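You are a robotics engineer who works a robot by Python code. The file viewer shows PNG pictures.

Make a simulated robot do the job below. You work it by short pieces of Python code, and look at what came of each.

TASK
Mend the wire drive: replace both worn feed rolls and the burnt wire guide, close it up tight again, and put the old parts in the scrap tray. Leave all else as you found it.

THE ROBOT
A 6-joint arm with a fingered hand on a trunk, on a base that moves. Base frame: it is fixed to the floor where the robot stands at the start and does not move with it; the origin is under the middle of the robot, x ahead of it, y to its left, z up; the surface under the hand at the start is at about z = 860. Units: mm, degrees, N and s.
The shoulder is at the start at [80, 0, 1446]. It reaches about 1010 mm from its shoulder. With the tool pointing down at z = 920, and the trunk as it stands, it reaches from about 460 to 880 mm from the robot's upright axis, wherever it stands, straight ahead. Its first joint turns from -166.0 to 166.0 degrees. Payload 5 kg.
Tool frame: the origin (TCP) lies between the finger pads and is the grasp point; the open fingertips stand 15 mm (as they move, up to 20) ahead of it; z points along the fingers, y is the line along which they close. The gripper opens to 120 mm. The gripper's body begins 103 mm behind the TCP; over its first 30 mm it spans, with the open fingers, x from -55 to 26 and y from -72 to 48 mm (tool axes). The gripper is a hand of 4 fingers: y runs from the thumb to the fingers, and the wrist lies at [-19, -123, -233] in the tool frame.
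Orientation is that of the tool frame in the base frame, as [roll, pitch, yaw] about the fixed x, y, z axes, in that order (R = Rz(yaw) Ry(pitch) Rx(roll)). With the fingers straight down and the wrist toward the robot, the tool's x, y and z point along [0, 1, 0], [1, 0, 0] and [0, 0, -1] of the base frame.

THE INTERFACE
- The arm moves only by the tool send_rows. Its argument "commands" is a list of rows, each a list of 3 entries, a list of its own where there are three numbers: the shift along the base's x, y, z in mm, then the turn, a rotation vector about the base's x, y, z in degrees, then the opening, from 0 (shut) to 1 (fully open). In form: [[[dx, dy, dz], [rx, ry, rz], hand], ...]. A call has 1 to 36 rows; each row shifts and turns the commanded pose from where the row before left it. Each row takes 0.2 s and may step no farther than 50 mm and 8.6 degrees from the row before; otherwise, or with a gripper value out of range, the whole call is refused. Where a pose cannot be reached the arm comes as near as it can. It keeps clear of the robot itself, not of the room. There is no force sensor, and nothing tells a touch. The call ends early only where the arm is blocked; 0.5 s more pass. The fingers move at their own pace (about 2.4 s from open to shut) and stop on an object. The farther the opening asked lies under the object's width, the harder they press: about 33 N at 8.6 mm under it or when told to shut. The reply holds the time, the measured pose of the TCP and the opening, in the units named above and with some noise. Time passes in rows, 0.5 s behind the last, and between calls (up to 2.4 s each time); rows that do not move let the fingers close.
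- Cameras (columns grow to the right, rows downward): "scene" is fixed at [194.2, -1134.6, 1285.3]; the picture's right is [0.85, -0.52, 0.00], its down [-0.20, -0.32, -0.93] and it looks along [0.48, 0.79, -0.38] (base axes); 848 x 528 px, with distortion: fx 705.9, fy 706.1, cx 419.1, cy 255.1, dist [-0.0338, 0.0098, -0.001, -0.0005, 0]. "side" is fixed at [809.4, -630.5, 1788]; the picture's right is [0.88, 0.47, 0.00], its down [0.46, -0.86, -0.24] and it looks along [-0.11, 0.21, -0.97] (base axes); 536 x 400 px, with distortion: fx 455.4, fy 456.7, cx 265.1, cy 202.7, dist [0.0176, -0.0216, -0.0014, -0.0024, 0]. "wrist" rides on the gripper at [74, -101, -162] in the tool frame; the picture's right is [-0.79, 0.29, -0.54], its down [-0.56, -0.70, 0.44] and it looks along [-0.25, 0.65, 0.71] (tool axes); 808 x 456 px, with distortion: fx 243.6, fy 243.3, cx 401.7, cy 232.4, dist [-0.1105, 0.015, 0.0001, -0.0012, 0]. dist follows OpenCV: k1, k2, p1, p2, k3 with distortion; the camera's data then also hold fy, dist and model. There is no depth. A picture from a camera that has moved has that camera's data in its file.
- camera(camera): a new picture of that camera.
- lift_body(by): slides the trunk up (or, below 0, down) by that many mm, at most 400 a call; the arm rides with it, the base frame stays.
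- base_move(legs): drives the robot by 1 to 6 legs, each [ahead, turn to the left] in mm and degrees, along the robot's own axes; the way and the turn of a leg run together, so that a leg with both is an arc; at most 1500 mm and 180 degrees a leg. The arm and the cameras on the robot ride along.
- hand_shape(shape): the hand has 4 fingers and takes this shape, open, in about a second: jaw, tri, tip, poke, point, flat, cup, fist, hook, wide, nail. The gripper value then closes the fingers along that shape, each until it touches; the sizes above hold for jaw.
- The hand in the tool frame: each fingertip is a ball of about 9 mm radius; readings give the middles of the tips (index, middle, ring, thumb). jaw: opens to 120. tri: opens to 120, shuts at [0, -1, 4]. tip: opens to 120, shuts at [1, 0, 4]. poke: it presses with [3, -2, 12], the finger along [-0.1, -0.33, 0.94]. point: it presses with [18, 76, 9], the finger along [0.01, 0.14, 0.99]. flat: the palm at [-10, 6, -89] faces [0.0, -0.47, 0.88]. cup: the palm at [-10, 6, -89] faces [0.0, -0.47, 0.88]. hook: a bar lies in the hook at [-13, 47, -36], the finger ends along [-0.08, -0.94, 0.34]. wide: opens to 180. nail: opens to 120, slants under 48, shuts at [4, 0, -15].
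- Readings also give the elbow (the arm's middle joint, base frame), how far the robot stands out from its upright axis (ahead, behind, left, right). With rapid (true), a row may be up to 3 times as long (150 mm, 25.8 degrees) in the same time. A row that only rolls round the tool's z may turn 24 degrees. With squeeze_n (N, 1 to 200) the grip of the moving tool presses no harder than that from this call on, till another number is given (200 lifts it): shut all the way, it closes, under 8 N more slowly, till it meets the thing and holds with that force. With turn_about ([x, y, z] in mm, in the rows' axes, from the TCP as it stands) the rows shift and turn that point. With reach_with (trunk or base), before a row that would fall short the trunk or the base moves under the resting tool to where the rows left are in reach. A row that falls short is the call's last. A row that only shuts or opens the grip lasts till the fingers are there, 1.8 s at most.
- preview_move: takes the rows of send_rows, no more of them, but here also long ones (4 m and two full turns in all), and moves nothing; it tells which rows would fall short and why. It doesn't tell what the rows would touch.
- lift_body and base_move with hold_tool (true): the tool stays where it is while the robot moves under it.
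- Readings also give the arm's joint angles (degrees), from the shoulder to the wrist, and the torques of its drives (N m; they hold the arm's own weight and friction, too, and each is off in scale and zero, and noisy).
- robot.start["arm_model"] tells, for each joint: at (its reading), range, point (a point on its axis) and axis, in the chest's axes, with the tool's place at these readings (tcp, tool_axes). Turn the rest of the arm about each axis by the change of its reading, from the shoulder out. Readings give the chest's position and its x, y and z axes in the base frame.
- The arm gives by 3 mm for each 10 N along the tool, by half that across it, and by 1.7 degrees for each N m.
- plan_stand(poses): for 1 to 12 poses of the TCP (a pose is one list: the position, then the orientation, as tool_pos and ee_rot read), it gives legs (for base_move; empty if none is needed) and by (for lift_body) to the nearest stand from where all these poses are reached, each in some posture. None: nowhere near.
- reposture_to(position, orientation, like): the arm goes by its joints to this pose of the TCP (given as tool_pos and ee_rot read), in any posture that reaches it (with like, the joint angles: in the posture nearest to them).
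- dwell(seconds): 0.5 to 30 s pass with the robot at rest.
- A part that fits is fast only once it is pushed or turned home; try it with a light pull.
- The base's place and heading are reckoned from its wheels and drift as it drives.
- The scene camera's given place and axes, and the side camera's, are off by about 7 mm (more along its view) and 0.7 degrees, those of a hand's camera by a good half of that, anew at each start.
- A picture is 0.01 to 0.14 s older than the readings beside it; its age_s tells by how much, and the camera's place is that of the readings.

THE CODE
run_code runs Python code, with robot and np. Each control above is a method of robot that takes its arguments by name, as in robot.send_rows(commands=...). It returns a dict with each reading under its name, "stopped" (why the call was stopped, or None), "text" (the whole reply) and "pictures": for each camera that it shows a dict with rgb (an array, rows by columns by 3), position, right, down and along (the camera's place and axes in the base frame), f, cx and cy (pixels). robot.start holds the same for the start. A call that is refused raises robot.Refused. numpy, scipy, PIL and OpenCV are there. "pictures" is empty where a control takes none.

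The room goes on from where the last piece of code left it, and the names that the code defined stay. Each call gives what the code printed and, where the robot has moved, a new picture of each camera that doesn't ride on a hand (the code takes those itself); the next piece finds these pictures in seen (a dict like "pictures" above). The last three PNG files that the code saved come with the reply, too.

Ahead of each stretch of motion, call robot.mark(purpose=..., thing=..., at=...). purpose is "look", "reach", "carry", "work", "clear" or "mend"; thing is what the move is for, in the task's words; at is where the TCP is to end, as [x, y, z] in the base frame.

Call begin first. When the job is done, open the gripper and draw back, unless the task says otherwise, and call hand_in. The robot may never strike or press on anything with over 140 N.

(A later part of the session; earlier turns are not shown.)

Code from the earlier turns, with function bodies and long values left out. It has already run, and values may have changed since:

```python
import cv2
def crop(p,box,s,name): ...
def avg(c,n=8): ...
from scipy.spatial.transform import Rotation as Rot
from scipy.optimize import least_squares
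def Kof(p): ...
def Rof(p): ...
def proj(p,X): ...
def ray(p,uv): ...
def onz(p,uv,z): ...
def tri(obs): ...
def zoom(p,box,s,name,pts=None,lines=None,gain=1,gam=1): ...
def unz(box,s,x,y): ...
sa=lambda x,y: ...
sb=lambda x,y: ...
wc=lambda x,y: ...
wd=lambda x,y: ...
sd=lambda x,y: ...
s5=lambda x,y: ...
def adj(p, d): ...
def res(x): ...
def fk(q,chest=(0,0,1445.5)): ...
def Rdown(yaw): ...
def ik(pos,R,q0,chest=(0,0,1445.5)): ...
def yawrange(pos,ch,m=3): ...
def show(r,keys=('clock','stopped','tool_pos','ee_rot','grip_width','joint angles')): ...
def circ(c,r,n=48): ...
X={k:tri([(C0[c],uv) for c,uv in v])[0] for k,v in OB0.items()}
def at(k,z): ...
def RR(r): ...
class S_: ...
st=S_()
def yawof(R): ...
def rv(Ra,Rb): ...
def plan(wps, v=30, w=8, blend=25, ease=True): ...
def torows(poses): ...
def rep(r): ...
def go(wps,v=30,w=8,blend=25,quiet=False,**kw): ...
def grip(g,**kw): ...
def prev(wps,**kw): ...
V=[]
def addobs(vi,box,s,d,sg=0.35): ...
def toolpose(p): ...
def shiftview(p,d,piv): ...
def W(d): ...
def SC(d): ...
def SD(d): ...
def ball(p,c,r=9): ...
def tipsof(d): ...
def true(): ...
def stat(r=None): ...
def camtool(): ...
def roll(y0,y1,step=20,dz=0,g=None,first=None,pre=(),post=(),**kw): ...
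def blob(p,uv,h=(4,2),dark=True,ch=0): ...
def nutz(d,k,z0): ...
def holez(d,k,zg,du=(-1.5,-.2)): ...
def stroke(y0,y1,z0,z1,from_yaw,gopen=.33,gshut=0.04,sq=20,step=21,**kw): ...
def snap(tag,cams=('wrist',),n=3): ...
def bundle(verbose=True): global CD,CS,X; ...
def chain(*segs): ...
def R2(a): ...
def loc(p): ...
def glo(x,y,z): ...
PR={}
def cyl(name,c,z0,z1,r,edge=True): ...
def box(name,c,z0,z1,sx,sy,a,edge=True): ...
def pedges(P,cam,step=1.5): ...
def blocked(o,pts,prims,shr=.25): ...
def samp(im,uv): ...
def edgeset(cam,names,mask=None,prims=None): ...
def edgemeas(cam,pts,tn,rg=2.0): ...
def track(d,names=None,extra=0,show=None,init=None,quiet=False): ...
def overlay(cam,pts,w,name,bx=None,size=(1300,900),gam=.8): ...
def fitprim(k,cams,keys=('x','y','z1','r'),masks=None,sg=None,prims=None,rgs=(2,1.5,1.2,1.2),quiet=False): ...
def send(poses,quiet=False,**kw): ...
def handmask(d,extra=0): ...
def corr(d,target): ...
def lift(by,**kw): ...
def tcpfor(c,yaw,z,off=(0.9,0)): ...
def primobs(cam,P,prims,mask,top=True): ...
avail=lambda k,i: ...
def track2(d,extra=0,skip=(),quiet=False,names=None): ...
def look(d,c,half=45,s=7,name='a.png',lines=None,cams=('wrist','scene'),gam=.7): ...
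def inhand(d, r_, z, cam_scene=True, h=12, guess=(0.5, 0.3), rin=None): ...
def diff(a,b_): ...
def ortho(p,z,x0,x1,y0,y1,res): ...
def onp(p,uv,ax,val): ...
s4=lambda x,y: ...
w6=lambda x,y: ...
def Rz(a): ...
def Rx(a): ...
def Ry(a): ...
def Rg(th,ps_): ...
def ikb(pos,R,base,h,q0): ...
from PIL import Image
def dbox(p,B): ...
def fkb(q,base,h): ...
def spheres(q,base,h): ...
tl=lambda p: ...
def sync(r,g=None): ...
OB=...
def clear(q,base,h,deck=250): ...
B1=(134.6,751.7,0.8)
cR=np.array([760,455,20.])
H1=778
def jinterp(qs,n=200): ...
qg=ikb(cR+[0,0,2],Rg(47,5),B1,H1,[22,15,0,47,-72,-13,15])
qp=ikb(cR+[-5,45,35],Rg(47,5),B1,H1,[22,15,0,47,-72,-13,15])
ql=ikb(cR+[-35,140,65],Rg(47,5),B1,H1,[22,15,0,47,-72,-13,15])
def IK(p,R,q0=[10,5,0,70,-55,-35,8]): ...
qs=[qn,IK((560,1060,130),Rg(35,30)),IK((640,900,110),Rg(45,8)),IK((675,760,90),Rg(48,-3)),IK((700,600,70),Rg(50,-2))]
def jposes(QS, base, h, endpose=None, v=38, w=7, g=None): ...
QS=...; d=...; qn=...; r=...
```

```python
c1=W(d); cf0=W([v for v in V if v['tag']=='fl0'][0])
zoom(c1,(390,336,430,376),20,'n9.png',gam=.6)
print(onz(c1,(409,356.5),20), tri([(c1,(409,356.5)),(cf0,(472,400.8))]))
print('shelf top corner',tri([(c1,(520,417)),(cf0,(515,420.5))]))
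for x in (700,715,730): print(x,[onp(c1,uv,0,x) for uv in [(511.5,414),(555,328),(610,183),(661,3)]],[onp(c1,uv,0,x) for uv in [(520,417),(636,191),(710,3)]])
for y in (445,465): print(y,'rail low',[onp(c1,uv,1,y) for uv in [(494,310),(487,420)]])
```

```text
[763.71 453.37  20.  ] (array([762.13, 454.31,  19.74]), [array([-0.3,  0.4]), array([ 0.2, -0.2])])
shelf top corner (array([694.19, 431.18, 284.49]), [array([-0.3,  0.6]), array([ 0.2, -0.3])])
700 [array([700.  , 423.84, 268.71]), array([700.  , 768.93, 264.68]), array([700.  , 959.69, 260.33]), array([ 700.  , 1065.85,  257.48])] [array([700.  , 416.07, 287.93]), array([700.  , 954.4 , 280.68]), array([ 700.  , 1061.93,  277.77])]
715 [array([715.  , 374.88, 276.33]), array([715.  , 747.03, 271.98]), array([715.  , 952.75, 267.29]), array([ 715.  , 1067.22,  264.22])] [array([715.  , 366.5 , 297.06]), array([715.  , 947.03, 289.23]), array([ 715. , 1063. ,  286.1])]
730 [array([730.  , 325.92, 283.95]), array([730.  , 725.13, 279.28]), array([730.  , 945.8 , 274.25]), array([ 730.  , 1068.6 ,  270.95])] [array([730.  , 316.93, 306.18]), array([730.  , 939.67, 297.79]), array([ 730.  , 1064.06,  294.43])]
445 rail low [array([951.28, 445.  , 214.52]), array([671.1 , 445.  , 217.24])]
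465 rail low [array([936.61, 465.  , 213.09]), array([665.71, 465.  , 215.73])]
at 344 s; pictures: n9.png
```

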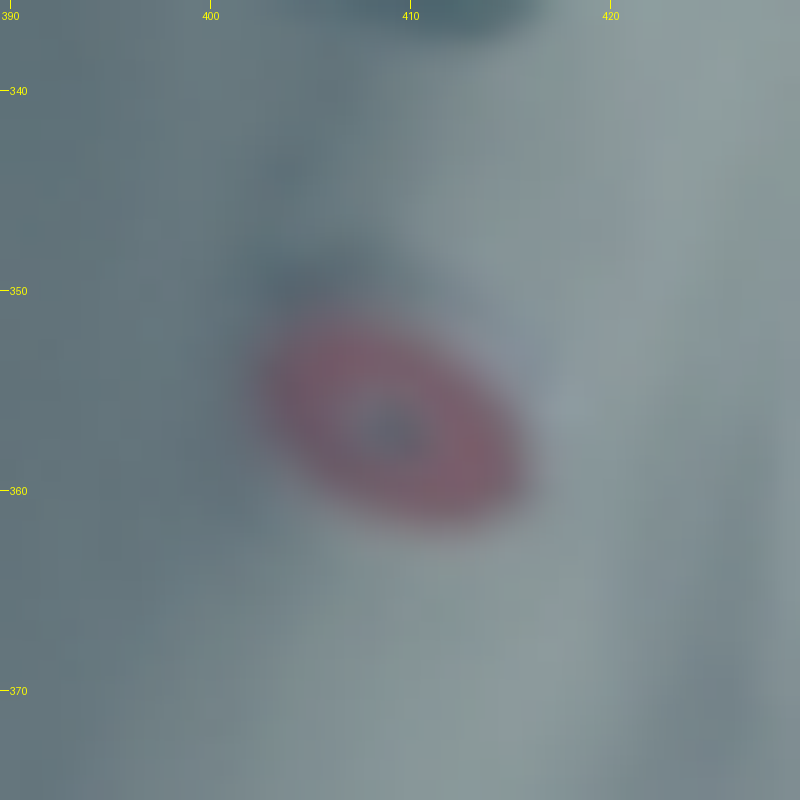

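```python
from scipy.ndimage import gaussian_filter
OB['nshelf']=((695,425,262),(1100,1570,287))
def redness(p):
    a=p['rgb'].astype(float); return a[:,:,0]-a[:,:,1]
def rays_grid(p,u0,v0,u1,v1,ss=3):
    us=np.arange(u0*ss,u1*ss)/ss-(ss-1)/2/ss; vs=np.arange(v0*ss,v1*ss)/ss-(ss-1)/2/ss
    g=np.stack(np.meshgrid(us,vs),-1).reshape(-1,1,2)
    n=cv2.undistortPointsIter(g,Kof(p),np.array(p['dist']),None,None,(3,50,1e-9)).reshape(-1,2)
    return (np.c_[n,np.ones(len(n))]@Rof(p)).reshape(len(vs),len(us),3)
def discfit(cams,c0,az0,el0=0,ro=18.5,ri=6,half=1.5,fixel=True,fixr=False,masks=None,show=None,prior=None):
    # red ring: centre, normal (az, el), radii; cams: list
    D=[]
    for i,p in enumerate(cams):
        u,v=proj(p,c0)[0]; h=int(half*20*p['f']/np.linalg.norm(np.array(c0)-p['position']))+5; u,v=int(u),int(v)
        bx=(u-h,v-h,u+h,v+h); m=np.ones((2*h,2*h)) if masks is None or masks[i] is None else 1-masks[i][bx[1]:bx[3],bx[0]:bx[2]]
        D.append((p,rays_grid(p,*bx),redness(p)[bx[1]:bx[3],bx[0]:bx[2]],m))
    def model(x,k):
        p,Rr,im,m=D[k]; az,el=np.radians(x[3:5]); n=np.array([np.cos(az)*np.cos(el),np.sin(az)*np.cos(el),np.sin(el)])
        t=((x[:3]-p['position'])@n)/(Rr@n); r_=np.linalg.norm(p['position']+Rr*t[...,None]-x[:3],axis=-1)
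        s_=np.linalg.norm(x[:3]-p['position'])/p['f']*.25
        M=1/(1+np.exp(np.clip((r_-x[5])/s_,-30,30)))/(1+np.exp(np.clip((x[6]-r_)/s_,-30,30)))
        M=gaussian_filter(M,3*abs(x[7])); return M.reshape(M.shape[0]//3,3,-1,3).mean((1,3))
    x0=np.r_[c0,az0,el0,ro,ri,1.1]
    def f(x):
        out=[]
        for k in range(len(D)):
            M=model(x,k); im,m=D[k][2:]; A=np.c_[M.ravel(),np.ones(M.size)]*m.reshape(-1,1); co=np.linalg.lstsq(A,(im*m).ravel(),rcond=None)[0]
            out.append((A@co-(im*m).ravel())/3)
        pr=(x-x0)/(prior if prior is not None else [20,20,20,50,.1 if fixel else 20,.02 if fixr else 2,2,1])
        return np.r_[np.concatenate(out),pr]
    s=least_squares(f,x0,diff_step=None,x_scale=[1,1,1,3,3,.3,.3,.1],loss='soft_l1',f_scale=2)
    return s.x,np.sqrt(np.diag(np.linalg.inv(s.jac.T@s.jac)))
x,sd=discfit([c1,cf0],[762,454.3,19.8],180); print(x,sd)
```

```text
[763.2  453.07  20.26 162.89  -0.03  17.74   5.79   1.33] [0.31 0.68 0.22 0.7  0.1  0.26 0.44 0.06]
at 344 s; pictures: none, as the robot has not moved
```

```python
H1=775.6; B1=(135.1,752.4,0.8)
az=x[3]; cR=x[:3]-5.85*np.array([np.cos(np.radians(az)),np.sin(np.radians(az)),0]); print(cR)
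def tcp_face(c,R,ball=(0.5,-0.6,4.2)): return c-R@np.array(ball)
for th in (42,47,52):
    for ps_ in (0,-5,-10):
        R=Rg(th,ps_); q,e,pts=ikb(tcp_face(cR,R),R,B1,H1,[20,19,0,37,-93,-18,41]); print(th,ps_,q.round(),round(e,1),pts[5].round(),clear(q,B1,H1))
```

```text
[768.79 451.35  20.26]
42 0 [ 21.  21.   0.  40. -63. -19.  18.] 0.0 [646. 595. 210.] [('floor', (11, 'tip')), ('nshelf', (16, 'fore')), ('nrail', (44, 'hand')), ('col', (70, 'upper'))]
42 -5 [ 19.  23.   0.  36. -69. -24.  28.] 0.0 [659. 605. 210.] [('nshelf', (8, 'fore')), ('floor', (11, 'tip')), ('nrail', (48, 'hand')), ('col', (70, 'upper'))]
42 -10 [ 18.  26.   0.  30. -74. -29.  38.] 0.0 [673. 614. 210.] [('nshelf', (2, 'hand')), ('floor', (11, 'tip')), ('nrail', (52, 'hand')), ('col', (70, 'upper'))]
47 0 [ 19.  22.   0.  35. -82. -22.  36.] 0.0 [646. 611. 197.] [('floor', (11, 'tip')), ('nshelf', (26, 'fore')), ('nrail', (59, 'hand')), ('col', (70, 'upper'))]
47 -5 [ 17.  26.   0.  29. -86. -27.  44.] 0.0 [661. 621. 197.] [('floor', (11, 'tip')), ('nshelf', (19, 'hand')), ('nrail', (61, 'hand')), ('col', (70, 'upper'))]
47 -10 [ 16.  32.   0.  16. -93. -32.  57.] 0.0 [676. 630. 197.] [('nshelf', (2, 'fore')), ('floor', (11, 'tip')), ('nrail', (62, 'hand')), ('col', (70, 'upper'))]
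52 0 [  17.   25.    0.   27. -101.  -26.   53.] 0.0 [646. 626. 182.] [('floor', (11, 'tip')), ('nshelf', (37, 'fore')), ('nrail', (70, 'hand')), ('col', (70, 'upper'))]
52 -5 [  16.   32.    0.   12. -107.  -33.   65.] 1.4 [661. 636. 183.] [('floor', (12, 'tip')), ('nshelf', (18, 'fore')), ('col', (70, 'upper')), ('nrail', (71, 'hand'))]
52 -10 [  14.   33.    0.   12. -100.  -36.   62.] 8.9 [672. 643. 190.] [('nshelf', (6, 'fore')), ('floor', (17, 'tip')), ('nrail', (68, 'hand')), ('col', (70, 'upper'))]
at 344 s; pictures: none, as the robot has not moved
```

```python
RG=Rg(47,-4); pG=tcp_face(cR,RG); pP=pG+[-10,52,12]
qn=np.array(st.last['joint angles'])
QS=jinterp([qn,IK((672,760,85),Rg(48,-3)),IK((705,610,60),Rg(49,-3)),IK(pP,RG)])
print([ (clear(q,B1,H1)[0]) for q in QS[::20]], clear(QS[-1],B1,H1))
print(proj(camtool(),RG.T@(x[:3]-pP)))
robot.mark(purpose='mend',thing='dropped new feed roll',at=[float(v) for v in pG])
send(jposes(QS,B1,H1,(pP,RG),v=34,g=0.48))
print(st.last['joint angles'],st.last['fingertips'])
d=snap('fl2',('wrist',),5); c2=W(d)
zoom(c2,(290,190,470,370),5,'n10.png',gam=.6,pts=proj(c2,x[:3]))
```

```text
[('deck', (28, 'fore')), ('deck', (23, 'fore')), ('deck', (19, 'fore')), ('deck', (15, 'fore')), ('deck', (13, 'fore')), ('deck', (11, 'fore')), ('deck', (8, 'fore')), ('deck', (10, 'fore')), ('deck', (21, 'fore')), ('floor', (25, 'tip'))] [('nshelf', (16, 'fore')), ('floor', (23, 'tip')), ('deck', (55, 'fore')), ('col', (70, 'upper'))]
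[[399.19 293.99]]
Traceback (most recent call last):
  File "code102", line 7, in <module>
    send(jposes(QS,B1,H1,(pP,RG),v=34,g=0.48))
    ~~~~^^^^^^^^^^^^^^^^^^^^^^^^^^^^^^^^^^^^^^
  File "code36", line 6, in send
    if not pv.startswith('every row'): raise RuntimeError('NOT SENT: '+pv[:400])
                                       ^^^^^^^^^^^^^^^^^^^^^^^^^^^^^^^^^^^^^^^^^
RuntimeError: NOT SENT: would fall short: row 3, 4, 5, 6, 7, 8, 9, 10, 11, 12 (row 3: the arm would meet the robot's body; short by 10.0 mm and 1.0 degrees; another posture of the arm reaches the last pose; with reach_with the robot looks for a place from which the rows are in reach)
fingertips at the last pose, as now bent (base frame): [[795.0, 500.0, 31.0], [758.0, 540.0, 81.0], [753.0, 532.0, 104.0], [722.0, 506.0, 3
at 344 s; pictures: scene, side
```

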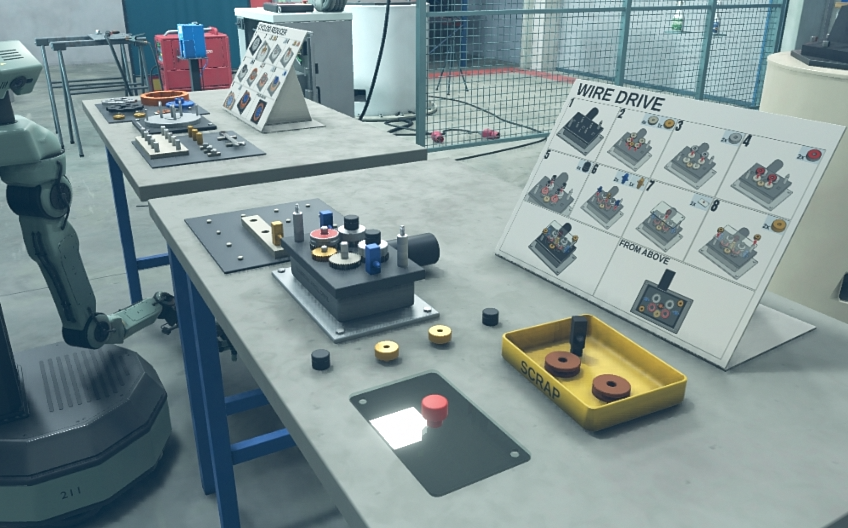

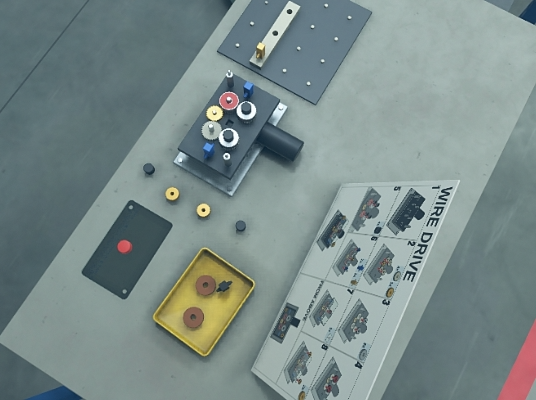

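```python
def pv(ps): return robot.preview_move(commands=torows(ps))['text']
def c2d(q,base,h):
    return round(min(np.hypot(max(0,np.hypot(c[0]-base[0],c[1]-base[1])-305),max(0,c[2]-250))-r for c,r,nm in spheres(q,base,h)))
for wp in ([((672,760,85),Rg(48,-3)),((705,610,60),Rg(49,-3))],
           [((685,770,120),Rg(46,-5)),((725,620,85),Rg(47,-5))],
           [((690,770,130),Rg(48,-6)),((735,620,90),Rg(49,-6))],
           [((700,770,110),Rg(48,-3)),((745,620,70),Rg(49,-4))]):
    QS=jinterp([qn]+[IK(*w_) for w_ in wp]+[IK(pP,RG)])
    ps=jposes(QS,B1,H1,(pP,RG),v=34,g=.48)+[(pG,RG,.48)]
    qq=[IK(p,R,QS[min(199,i*200//len(ps))]) for i,(p,R,g) in enumerate(ps)]
    print([c2d(q,B1,H1) for q in qq]); print([dict(clear(q,B1,H1)).get('nshelf',(99,))[0] for q in qq]); print(pv(ps)[:170])
```

```text
[14, 10, 5, 2, -2, -5, -7, -10, -12, -17, -14, -2, 12, 23, 55]
[50, 48, 46, 44, 44, 41, 38, 36, 37, 44, 44, 38, 24, 16, 20]
would fall short: row 3, 4, 5, 6, 7, 8, 9, 10, 11, 12, 13, 14, 15 (row 3: the arm would meet the robot's body; short by 10.0 mm and 1.0 degrees; another posture of the ar
[17, 19, 22, 24, 26, 26, 23, 19, 14, 9, 8, 8, 16, 23, 55]
[45, 34, 23, 11, 1, -4, -7, -7, 0, 7, 11, 16, 16, 16, 20]
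would fall short: row 10, 11, 12, 13, 14, 15 (row 10: the arm would meet the robot's body; short by 12.0 mm and 0.0 degrees; another posture of the arm reaches the last p
[18, 22, 26, 30, 33, 32, 29, 24, 19, 15, 13, 13, 19, 23, 55]
[43, 28, 15, 2, -8, -13, -17, -15, -8, -4, 2, 9, 13, 16, 20]
every row is in reach
fingertips at the last pose, as now bent (base frame): [[805.0, 448.0, 19.0], [768.0, 488.0, 69.0], [763.0, 480.0, 92.0], [732.0, 454.0, 21.0]]
[17, 19, 21, 22, 24, 22, 19, 16, 13, 11, 12, 14, 20, 23, 55]
[44, 34, 22, 12, 7, -1, -2, 0, 2, 6, 11, 12, 15, 16, 20]
every row is in reach
fingertips at the last pose, as now bent (base frame): [[805.0, 448.0, 19.0], [768.0, 488.0, 69.0], [763.0, 480.0, 92.0], [732.0, 454.0, 20.0]]
at 344 s; pictures: scene, side
```

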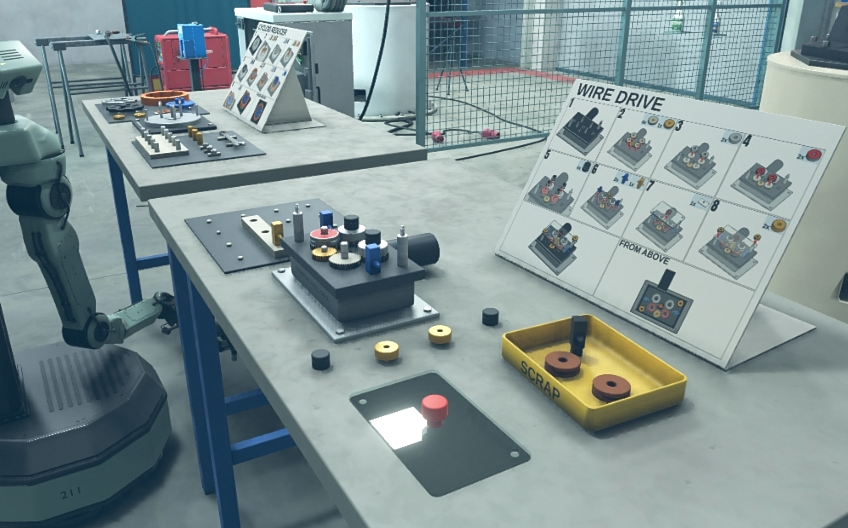

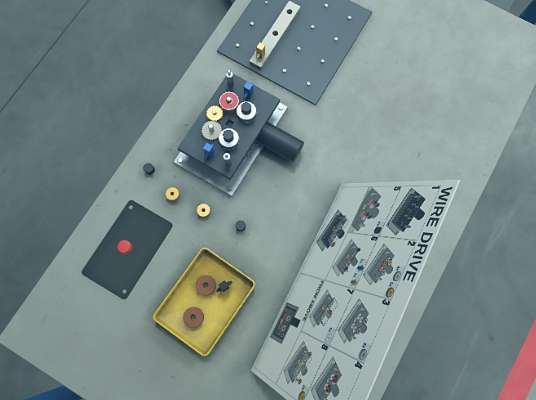

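```python
def raw(q):
    S=spheres(q,B1,H1); C=np.array([s[0] for s in S]); r_=np.array([s[1] for s in S])
    dk=np.hypot(np.maximum(0,np.hypot(C[:,0]-B1[0],C[:,1]-B1[1])-305),np.maximum(0,C[:,2]-250))-r_
    return dk.min(),(dbox(C,OB['nshelf'])-r_).min(),(C[:,2]-r_).min()
qP=IK(pP,RG); N=12; idx=[0,1,3,4,5,6]
Q0=jinterp([qn,IK((700,770,110),Rg(48,-3)),IK((745,620,70),Rg(49,-4)),qP],N+1)
def full(z):
    Q=Q0.copy(); Q[1:-1,idx]=z.reshape(-1,6); return Q
def f(z):
    Q=full(z); c=np.array([raw(q) for q in Q[1:-1]])
    return np.r_[np.maximum(0,14-c[:,0])*3,np.maximum(0,26-c[:,1]),np.maximum(0,24-c[:,2]),(np.diff(Q,2,axis=0)*[1,2,0,2,1,1,1]).ravel()*1.2,np.diff(Q,axis=0).ravel()*.3]
s=least_squares(f,Q0[1:-1,idx].ravel(),max_nfev=40); Qo=full(s.x)
for q in Qo: print(q.round(),fkb(q,B1,H1)[0].round(),np.round(raw(q)))
ps=jposes(jinterp(Qo),B1,H1,(pP,RG),v=32,g=.48); print(len(ps),pv(ps+[(pG,RG,.48)])[:200])
```

```text
[-44.   4.   0.  79. -56. -77.  32.] [640. 898. 109.] [15. 52. 96.]
[-41.   6.   0.  74. -59. -74.  31.] [666. 883. 105.] [14. 42. 92.]
[-37.   8.   0.  70. -62. -71.  31.] [689. 865. 101.] [15. 34. 88.]
[-34.  10.   0.  65. -64. -68.  31.] [710. 843.  96.] [16. 30. 84.]
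[-31.  11.   0.  61. -67. -65.  30.] [727. 819.  90.] [14. 26. 77.]
[-27.  13.   0.  57. -69. -61.  30.] [742. 790.  83.] [14. 26. 70.]
[-23.  14.   0.  54. -72. -58.  30.] [753. 757.  76.] [14. 26. 62.]
[-18.  15.   0.  51. -74. -55.  29.] [761. 720.  68.] [14. 26. 54.]
[-13.  15.   0.  49. -75. -51.  29.] [766. 677.  61.] [14. 27. 46.]
[ -7.  15.   0.  47. -76. -47.  29.] [766. 633.  53.] [14. 25. 37.]
[ -1.  16.   0.  46. -76. -42.  29.] [762. 587.  44.] [14. 25. 29.]
[  6.  16.   0.  46. -74. -38.  29.] [757. 544.  37.] [15. 24. 23.]
[ 12.  17.   0.  46. -70. -33.  29.] [760. 506.  35.] [23. 16. 23.]
15 every row is in reach
fingertips at the last pose, as now bent (base frame): [[805.0, 448.0, 19.0], [768.0, 488.0, 69.0], [763.0, 480.0, 92.0], [732.0, 454.0, 21.0]]
at 344 s; pictures: scene, side
```

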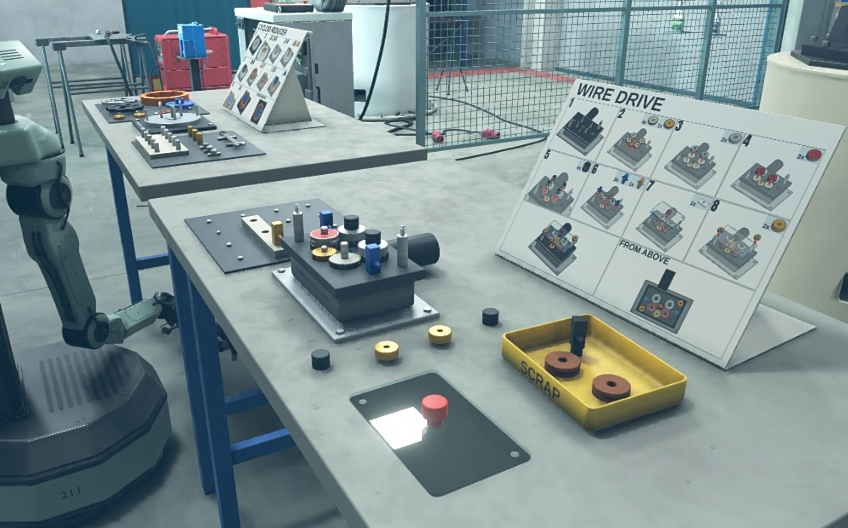

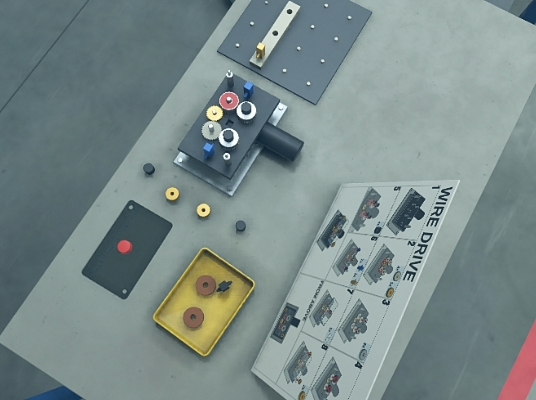

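```python
robot.mark(purpose='mend',thing='dropped new feed roll',at=[float(v) for v in pG])
pIn0=(st.p.copy(),st.R.copy()); psIn=ps
send(ps)
print(st.last['joint angles'],st.last['fingertips'])
d=snap('fl2',('wrist',),5); c2=W(d)
zoom(c2,(310,200,490,380),5,'n10.png',gam=.6,pts=proj(c2,x[:3]))
```

```text
t 347.0 pos [760.9, 505.8, 34.1] err [ 1.32 -0.23 -1.4 ] rot [-180.0, 47.1, 86.1] rerr [-0.1   0.01  0.1 ] w 56.9 chest 775.6
[11.5, 17.0, 0.0, 45.7, -70.8, -32.7, 29.3] [[-0.4, 37.4, 5.2], [-11.4, -4.3, -55.9], [-32.6, -8.5, -65.7], [0.2, -39.9, 2.5]]
at 347 s; pictures: scene, side, n10.png
```

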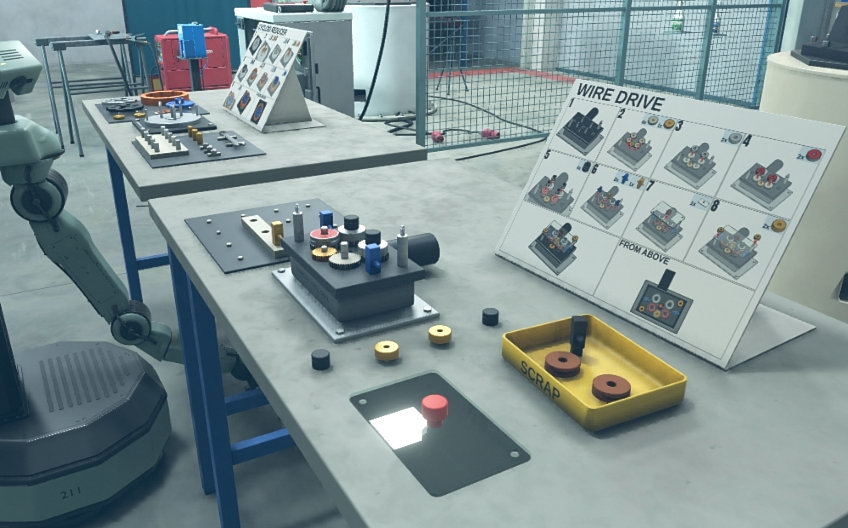

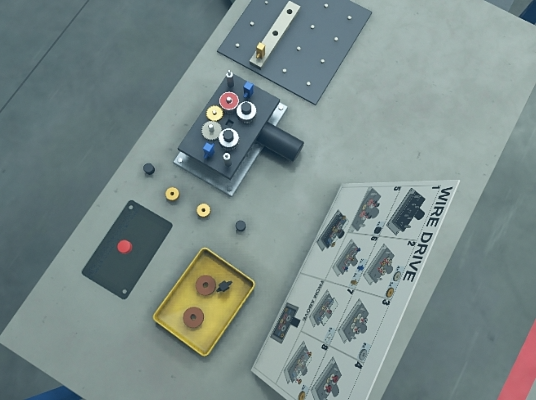

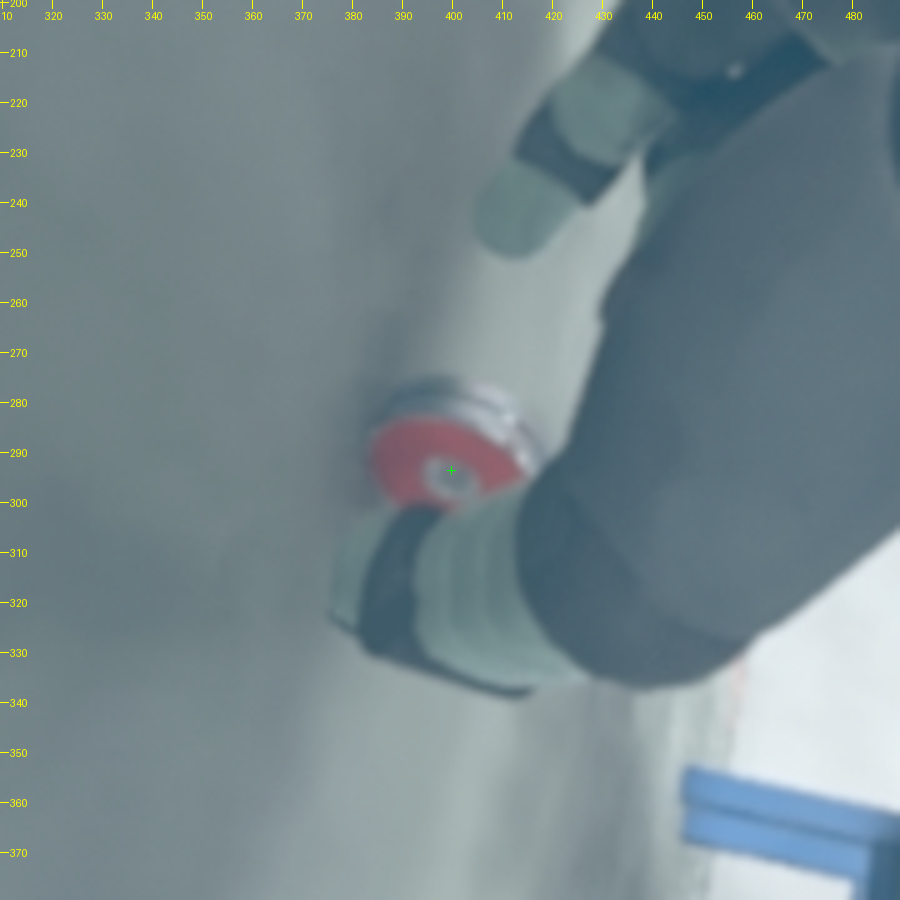

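```python
m=np.zeros((456,808),np.uint8); cv2.fillPoly(m,[np.array([(374,312),(384,300),(392,298),(400,300),(405,297),(414,293),(424,286),(430,260),(470,260),(470,345),(374,345)],np.int32)],1)
x2,sd=discfit([c2,c1,cf0],x[:3],163,masks=[m,None,None],half=1.3); print(x2,sd)
az=x2[3]; cR=x2[:3]-5.85*np.array([np.cos(np.radians(az)),np.sin(np.radians(az)),0])
t2,R2=toolpose(d['wrist']); bb=(t2+np.array(st.last['tool_pos']))/2-st.p; print('cR',cR,'b',t2-st.p,bb)
pG=tcp_face(cR,RG,(1.0,-1.0,4.0))-bb; print(pG)
go([(pG,RG,None)],v=18)
d=snap('fl3',('wrist',),5); c3=W(d); f_=np.array(st.last['fingertips']); print(f_[[0,3]])
t3,R3=toolpose(d['wrist'])
zoom(c3,(350,210,470,340),7,'n11.png',gam=.6,pts=proj(c3,[x2[:3],t3+R3@f_[0],t3+R3@f_[3]]))
```

```text
[761.59 452.13  20.49 162.92   0.14  17.42   6.18   1.35] [0.29 0.65 0.21 0.29 0.12 0.08 0.06 0.03]
cR [767.18 450.41  20.49] b [-0.53 -0.18 -0.63] [ 0.39 -0.2  -1.01]
[767.95 452.79  24.96]
t 348.4 pos [766.7, 451.7, 22.7] err [-1.25 -1.09 -2.26] rot [-180.0, 47.1, 86.1] rerr [-0.1   0.01  0.1 ] w 56.8 chest 775.6
[[ -0.4  37.4   5.2]
 [  0.2 -39.9   2.5]]
at 348 s; pictures: scene, side, n11.png
```

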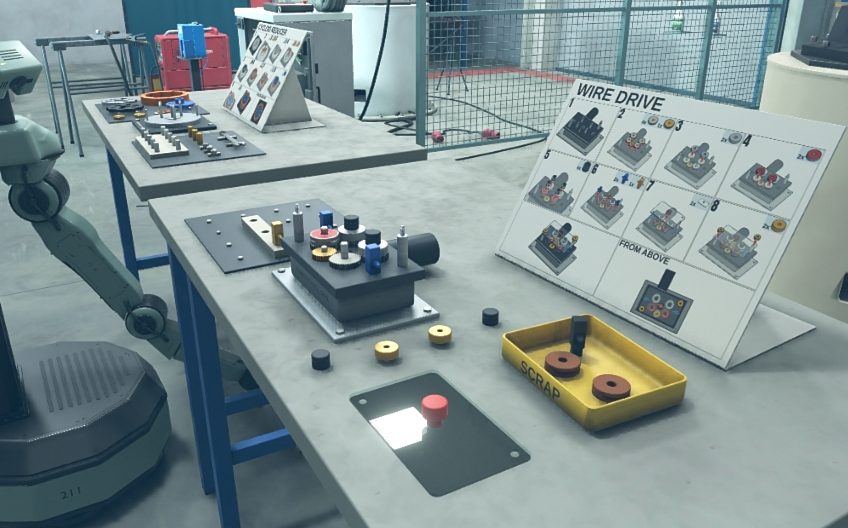

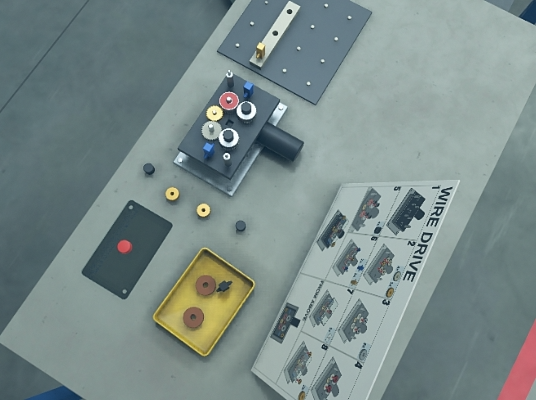

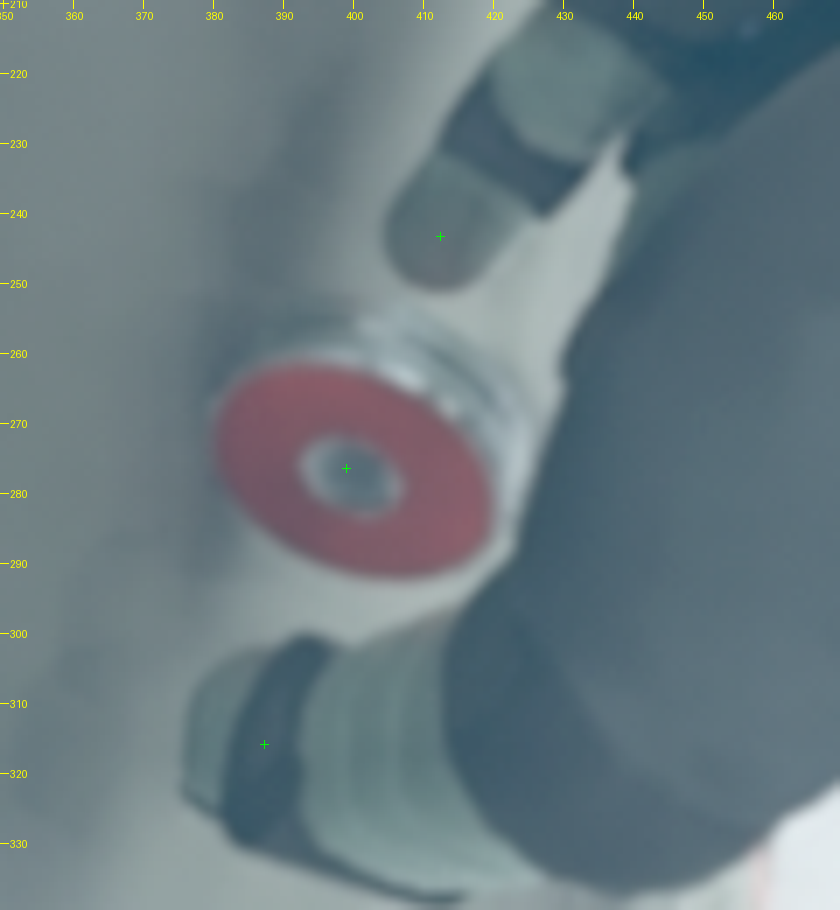

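```python
x4,sd=discfit([c3,c2,c1],x2[:3],163,masks=[None,m,None],half=1.15); print(x4,sd)
x3,sd=discfit([c3],x4[:3],163,ro=x4[5],ri=x4[6],fixr=True,half=1.15); print(x3,sd)
az=x3[3]; c_=x3[:3]-5.85*np.array([np.cos(np.radians(az)),np.sin(np.radians(az)),0]); print('in tool',R3.T@(c_-t3), t3)
```

```text
[765.97 442.02  17.93 165.4   -0.97  18.86   6.9    1.31] [0.16 0.32 0.11 0.1  0.1  0.04 0.03 0.02]
[765.68 442.57  18.14 165.7   -1.14  18.86   6.93   1.28] [0.17 0.33 0.11 0.11 0.11 0.02 0.03 0.02]
in tool [-2.94  6.08 11.41] [766.   451.89  23.73]
at 348 s; pictures: none, as the robot has not moved
```

```python
print([(v['tag'],np.round(v['cmd']).tolist(),'true' in v) for v in V[-22:]])
print({k:v for k,v in X.items() if 'new' in k or 'roll' in k.lower()})
print({k:(P['c'],P['z1'],P.get('r')) for k,P in PR.items() if P['t']=='c'})
```

```text
[('RLtray', [678.0, -642.0, 880.0], False), ('N20', [628.0, -85.0, 908.0], True), ('N21', [626.0, -86.0, 878.0], True), ('N21b', [628.0, -84.0, 877.0], True), ('N22', [628.0, -84.0, 877.0], True), ('N23', [628.0, -84.0, 879.0], True), ('NL0', [550.0, -301.0, 976.0], True), ('NL1', [549.0, -301.0, 969.0], True), ('NL2', [549.0, -301.0, 962.0], True), ('NL3', [549.0, -301.0, 946.0], True), ('N10', [636.0, -1.0, 902.0], True), ('N11', [637.0, -0.0, 880.0], True), ('N12', [637.0, -0.0, 880.0], True), ('NR0', [548.0, -368.0, 973.0], True), ('lost', [548.0, -368.0, 973.0], False), ('find', [610.0, -215.0, 1040.0], True), ('find2', [285.0, 110.0, 845.0], False), ('deck', [285.0, 110.0, 845.0], False), ('fl0', [139.0, 1189.0, 846.0], False), ('fl1', [640.0, 900.0, 110.0], False), ('fl2', [760.0, 506.0, 35.0], False), ('fl3', [768.0, 453.0, 25.0], False)]
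{'new1': array([636.56,   1.13, 877.55]), 'new2': array([628.55, -82.87, 877.81]), 'gnew': array([ 539.16, -142.68,  915.46]), 'rollFL': array([ 590.6 , -300.51,  944.4 ]), 'rollFR': array([ 587.24, -368.31,  944.47]), 'rollL': array([ 549.78, -298.68,  944.28])}
{'gearL': (array([ 549.78, -298.68]), 932.8, 21), 'gearR': (array([ 546.53, -366.33]), 932.8, 21), 'capFL': (array([ 590.31, -300.59]), np.float64(962.091271778964), 10), 'rollFL': (array([ 590.6 , -300.51]), np.float64(944.3963127723156), np.float64(19.497547803718888)), 'gearFL': (array([ 590.6 , -300.51]), 932.8, 21), 'capFR': (array([ 587.23, -368.25]), np.float64(962.0992344273245), 10), 'rollFR': (array([ 587.24, -368.31]), np.float64(944.4658107989924), np.float64(19.646418338391413)), 'gearFR': (array([ 587.24, -368.31]), 932.8, 21), 'pinion': (array([ 533.35, -331.91]), np.float64(932.905671859519), np.float64(16.112450304545444)), 'pin': (array([ 533.49, -331.76]), np.float64(939.3812036714122), 3.5), 'postA': (array([ 529.07, -256.91]), np.float64(966.2204379449925), 7), 'postB': (array([ 607.65, -410.26]), np.float64(965.9313116514483), 7), 'motor': (array([ 669.23, -312.45]), 915, 30), 'studA': (array([ 529.17, -257.05]), np.float64(979.4270967282498), 2.9), 'studB': (array([ 608.1 , -409.65]), np.float64(978.8780084894952), 2.9), 'shaftR': (array([ 546.53, -366.33]), np.float64(953.7132312818577), 4.9), 'shaftL': (array([ 549.67, -298.24]), np.float64(953.1695039843042), 4.9), 'rollL': (array([ 549.75, -298.6 ]), 944.5, 19.8)}
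at 348 s; pictures: none, as the robot has not moved
```

```python
G={v['tag']:v for v in V}
for t,c in [('N11',X['new1']),('N10',X['new1']),('N21b',X['new2']),('N20',X['new2'])]:
    v=G[t]; xx,sd=discfit([v['cam']],c,0,90,ro=18,ri=6.5,half=1.15,prior=[3,3,.01,.01,.01,2,2,1]); print(t,xx, np.linalg.norm(c-v['cam']['position']).round())
a=zoom(G['N11']['cam'],(350,210,470,340),7,'n12.png',gam=.6)
```

```text
N11 [636.43   1.24 877.55  -0.    89.99  18.17   5.53   1.84] 212.0
N10 [636.43   1.46 877.55   0.    90.01  18.11   5.94   1.62] 231.0
N21b [627.9  -82.44 877.81  -0.    89.99  18.08   5.44   1.84] 212.0
N20 [628.41 -82.36 877.81   0.    91.03  17.95   6.2    1.64] 233.0
at 348 s; pictures: n12.png
```

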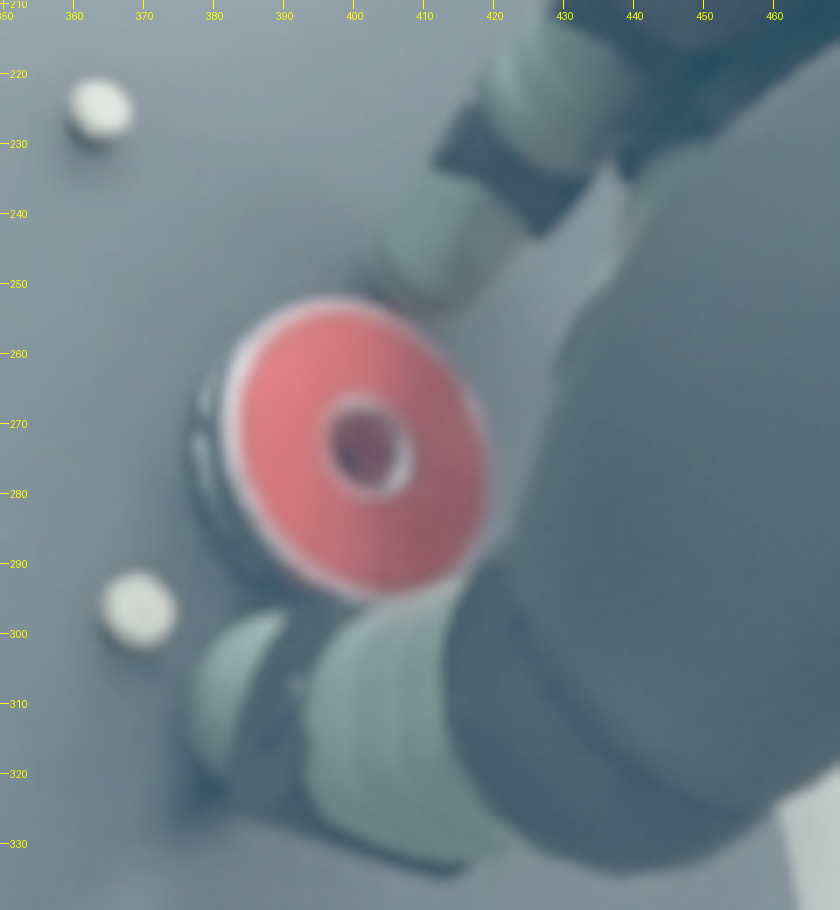

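```python
for cams,ms in (([c3],None),([c2],[m]),([c3,c2],[None,m]),([c3,c2,c1,cf0],[None,m,None,None])):
    x3,sd=discfit(cams,[763.5,447.5,19.5],164,ro=18.05,ri=6.5,half=1.15,masks=ms,prior=[20,20,20,50,.1,.002,2,1]); az=x3[3]; c_=x3[:3]-5.85*np.array([np.cos(np.radians(az)),np.sin(np.radians(az)),0]); print(x3,'in tool',R3.T@(c_-t3))
```

```text
[761.47 450.54  20.81 165.7   -1.14  18.05   6.64   1.28] in tool [0.31 1.33 3.97]
[763.99 445.81  18.74 161.89  -0.06  18.05   6.4    1.28] in tool [-1.52  4.09  9.  ]
[763.07 447.71  19.77 164.16  -0.92  18.05   6.73   1.35] in tool [-0.88  3.09  6.79]
[763.27 447.39  19.64 164.13  -0.9   18.05   6.74   1.38] in tool [-1.    3.31  7.1 ]
at 348 s; pictures: none, as the robot has not moved
```

```python
p1=st.p+RG@np.array([-.7,2.5,1.0])
send([(p1,RG,.3),(p1,RG,0.0)],squeeze_n=15)
d=snap('fl4',('wrist',),4); c4=W(d); f_=np.array(st.last['fingertips']); print(f_[[0,3]])
t4,R4=toolpose(d['wrist'])
zoom(c4,(350,210,470,340),7,'n13.png',gam=.6,pts=proj(c4,[t4+R4@f_[0],t4+R4@f_[3]]))
```

```text
t 351.6 pos [768.9, 451.1, 24.0] err [-1.45 -0.31 -0.79] rot [-180.0, 47.1, 86.1] rerr [-0.1   0.01  0.1 ] w 6.3 chest 775.6
[[  1.5  10.8   5.1]
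 [  0.7 -11.5   2.7]]
at 352 s; pictures: scene, side, n13.png
```

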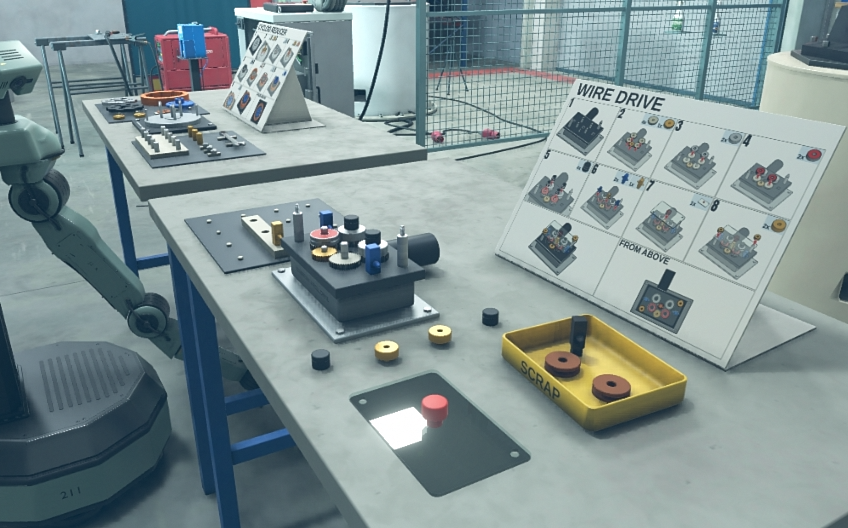

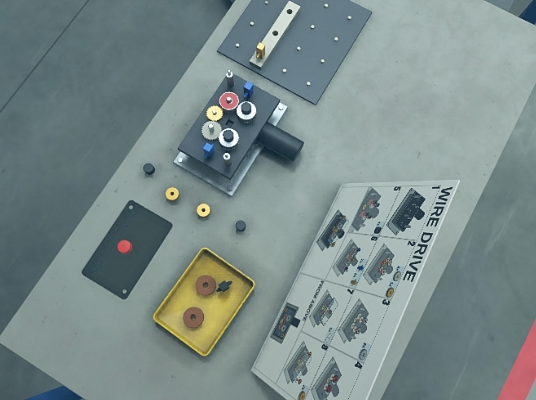

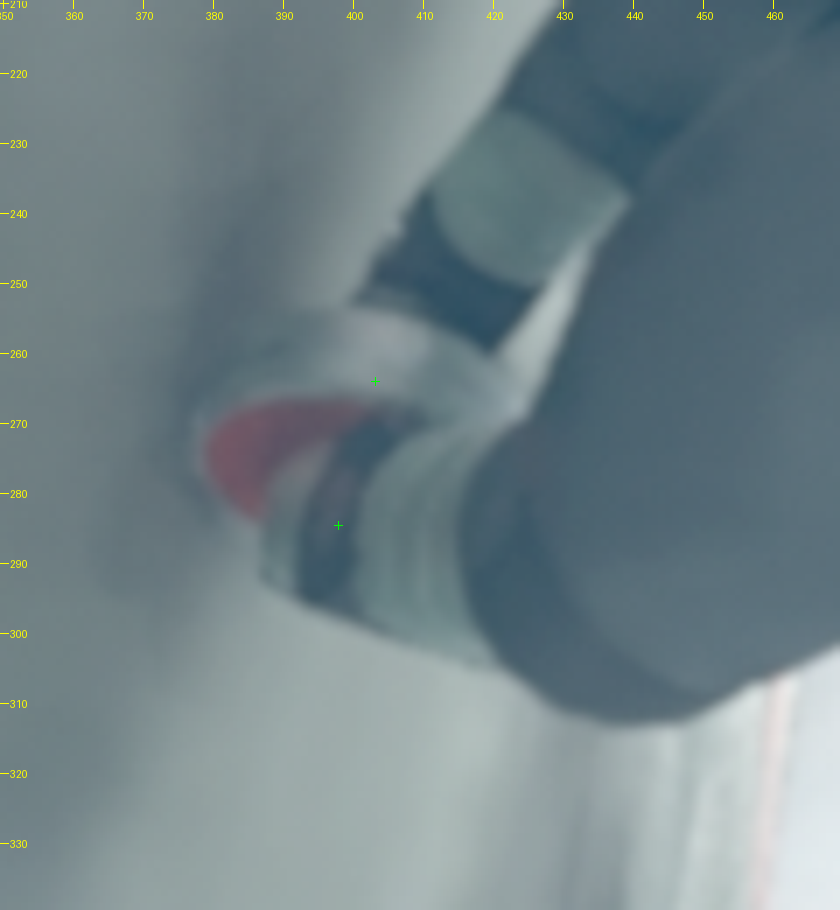

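```python
for t in ('N21b','N22','N23','N11','N12'): print(t,G[t]['true'],G[t]['r']['fingertips'][0][2],G[t]['r']['fingertips'][3][2])
qn=np.array(st.last['joint angles']); qE=np.array([-106,4,0,103,-35,-92,75.])
qs_=[qn,IK(pP+[0,0,3],RG)]+[q for q in Qo[-2::-1]]+[[-62,2.5,0,90,-47,-80,40],qE]
QS=jinterp(qs_,300); ps=jposes(QS,B1,H1,None,v=36)
print(len(ps),np.round([p[0][2] for p in ps]),ps[-1][0],ps[-1][1][:,2]); print(np.min([raw(q) for q in QS],0),clear(qE,B1,H1),clear(qE,B1,1300))
t=pv(ps); print(t[:200])
if t.startswith('every row'):
    robot.mark(purpose='mend',thing='dropped new feed roll',at=[float(v) for v in ps[-1][0]])
    send(ps); print(st.last['fingertips'])
    d=snap('fl5',('wrist','scene'),4); zoom(W(d),(350,210,470,340),7,'n14.png',gam=.6); zoom(SC(d),(0,320,190,528),5,'n15.png',gam=.6)
```

```text
N21b [628.12 -83.12 880.3 ] 5.1 4.3
N22 [628.84 -82.13 880.44] 4.7 3.5
N23 [629.32 -82.32 880.57] 5.1 2.8
N11 [637.25   0.59 880.38] 4.9 4.0
N12 [637.64   0.49 880.24] 5.5 3.4
33 [ 35.  42.  37.  41.  47.  53.  60.  66.  72.  79.  87.  94. 100. 105. 109. 117. 123. 128. 134. 139. 144. 150. 155. 161. 167. 172. 178. 184. 189.
 194. 199. 203. 205.] [ 185.71 1238.08  205.26] [-0.05  0.1  -0.99]
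[13.19  9.61 10.87] [('col', (35, 'fore')), ('deck', (57, 'upper')), ('ntop', (115, 'upper')), ('floor', (191, 'tip'))] [('col', (35, 'fore')), ('ntop', (142, 'upper')), ('nleg2', (351, 'tip')), ('nleg', (366, 'fore'))]
every row is in reach
fingertips at the last pose, as now bent (base frame): [[194.0, 1245.0, 200.0], [191.0, 1220.0, 267.0], [198.0, 1198.0, 273.0], [176.0, 1233.0, 202.0]]
t 358.7 pos [186.5, 1237.6, 204.2] err [ 0.79 -0.48 -1.06] rot [-179.8, -6.3, 117.7] rerr [-0.3   0.11 -0.26] w 3.0 chest 775.6
[[1.4, 10.4, 4.8], [-11.5, -2.0, -68.7], [-32.9, -5.3, -78.6], [1.2, -10.5, 3.3]]
at 359 s; pictures: scene, side, n14.png, n15.png
```

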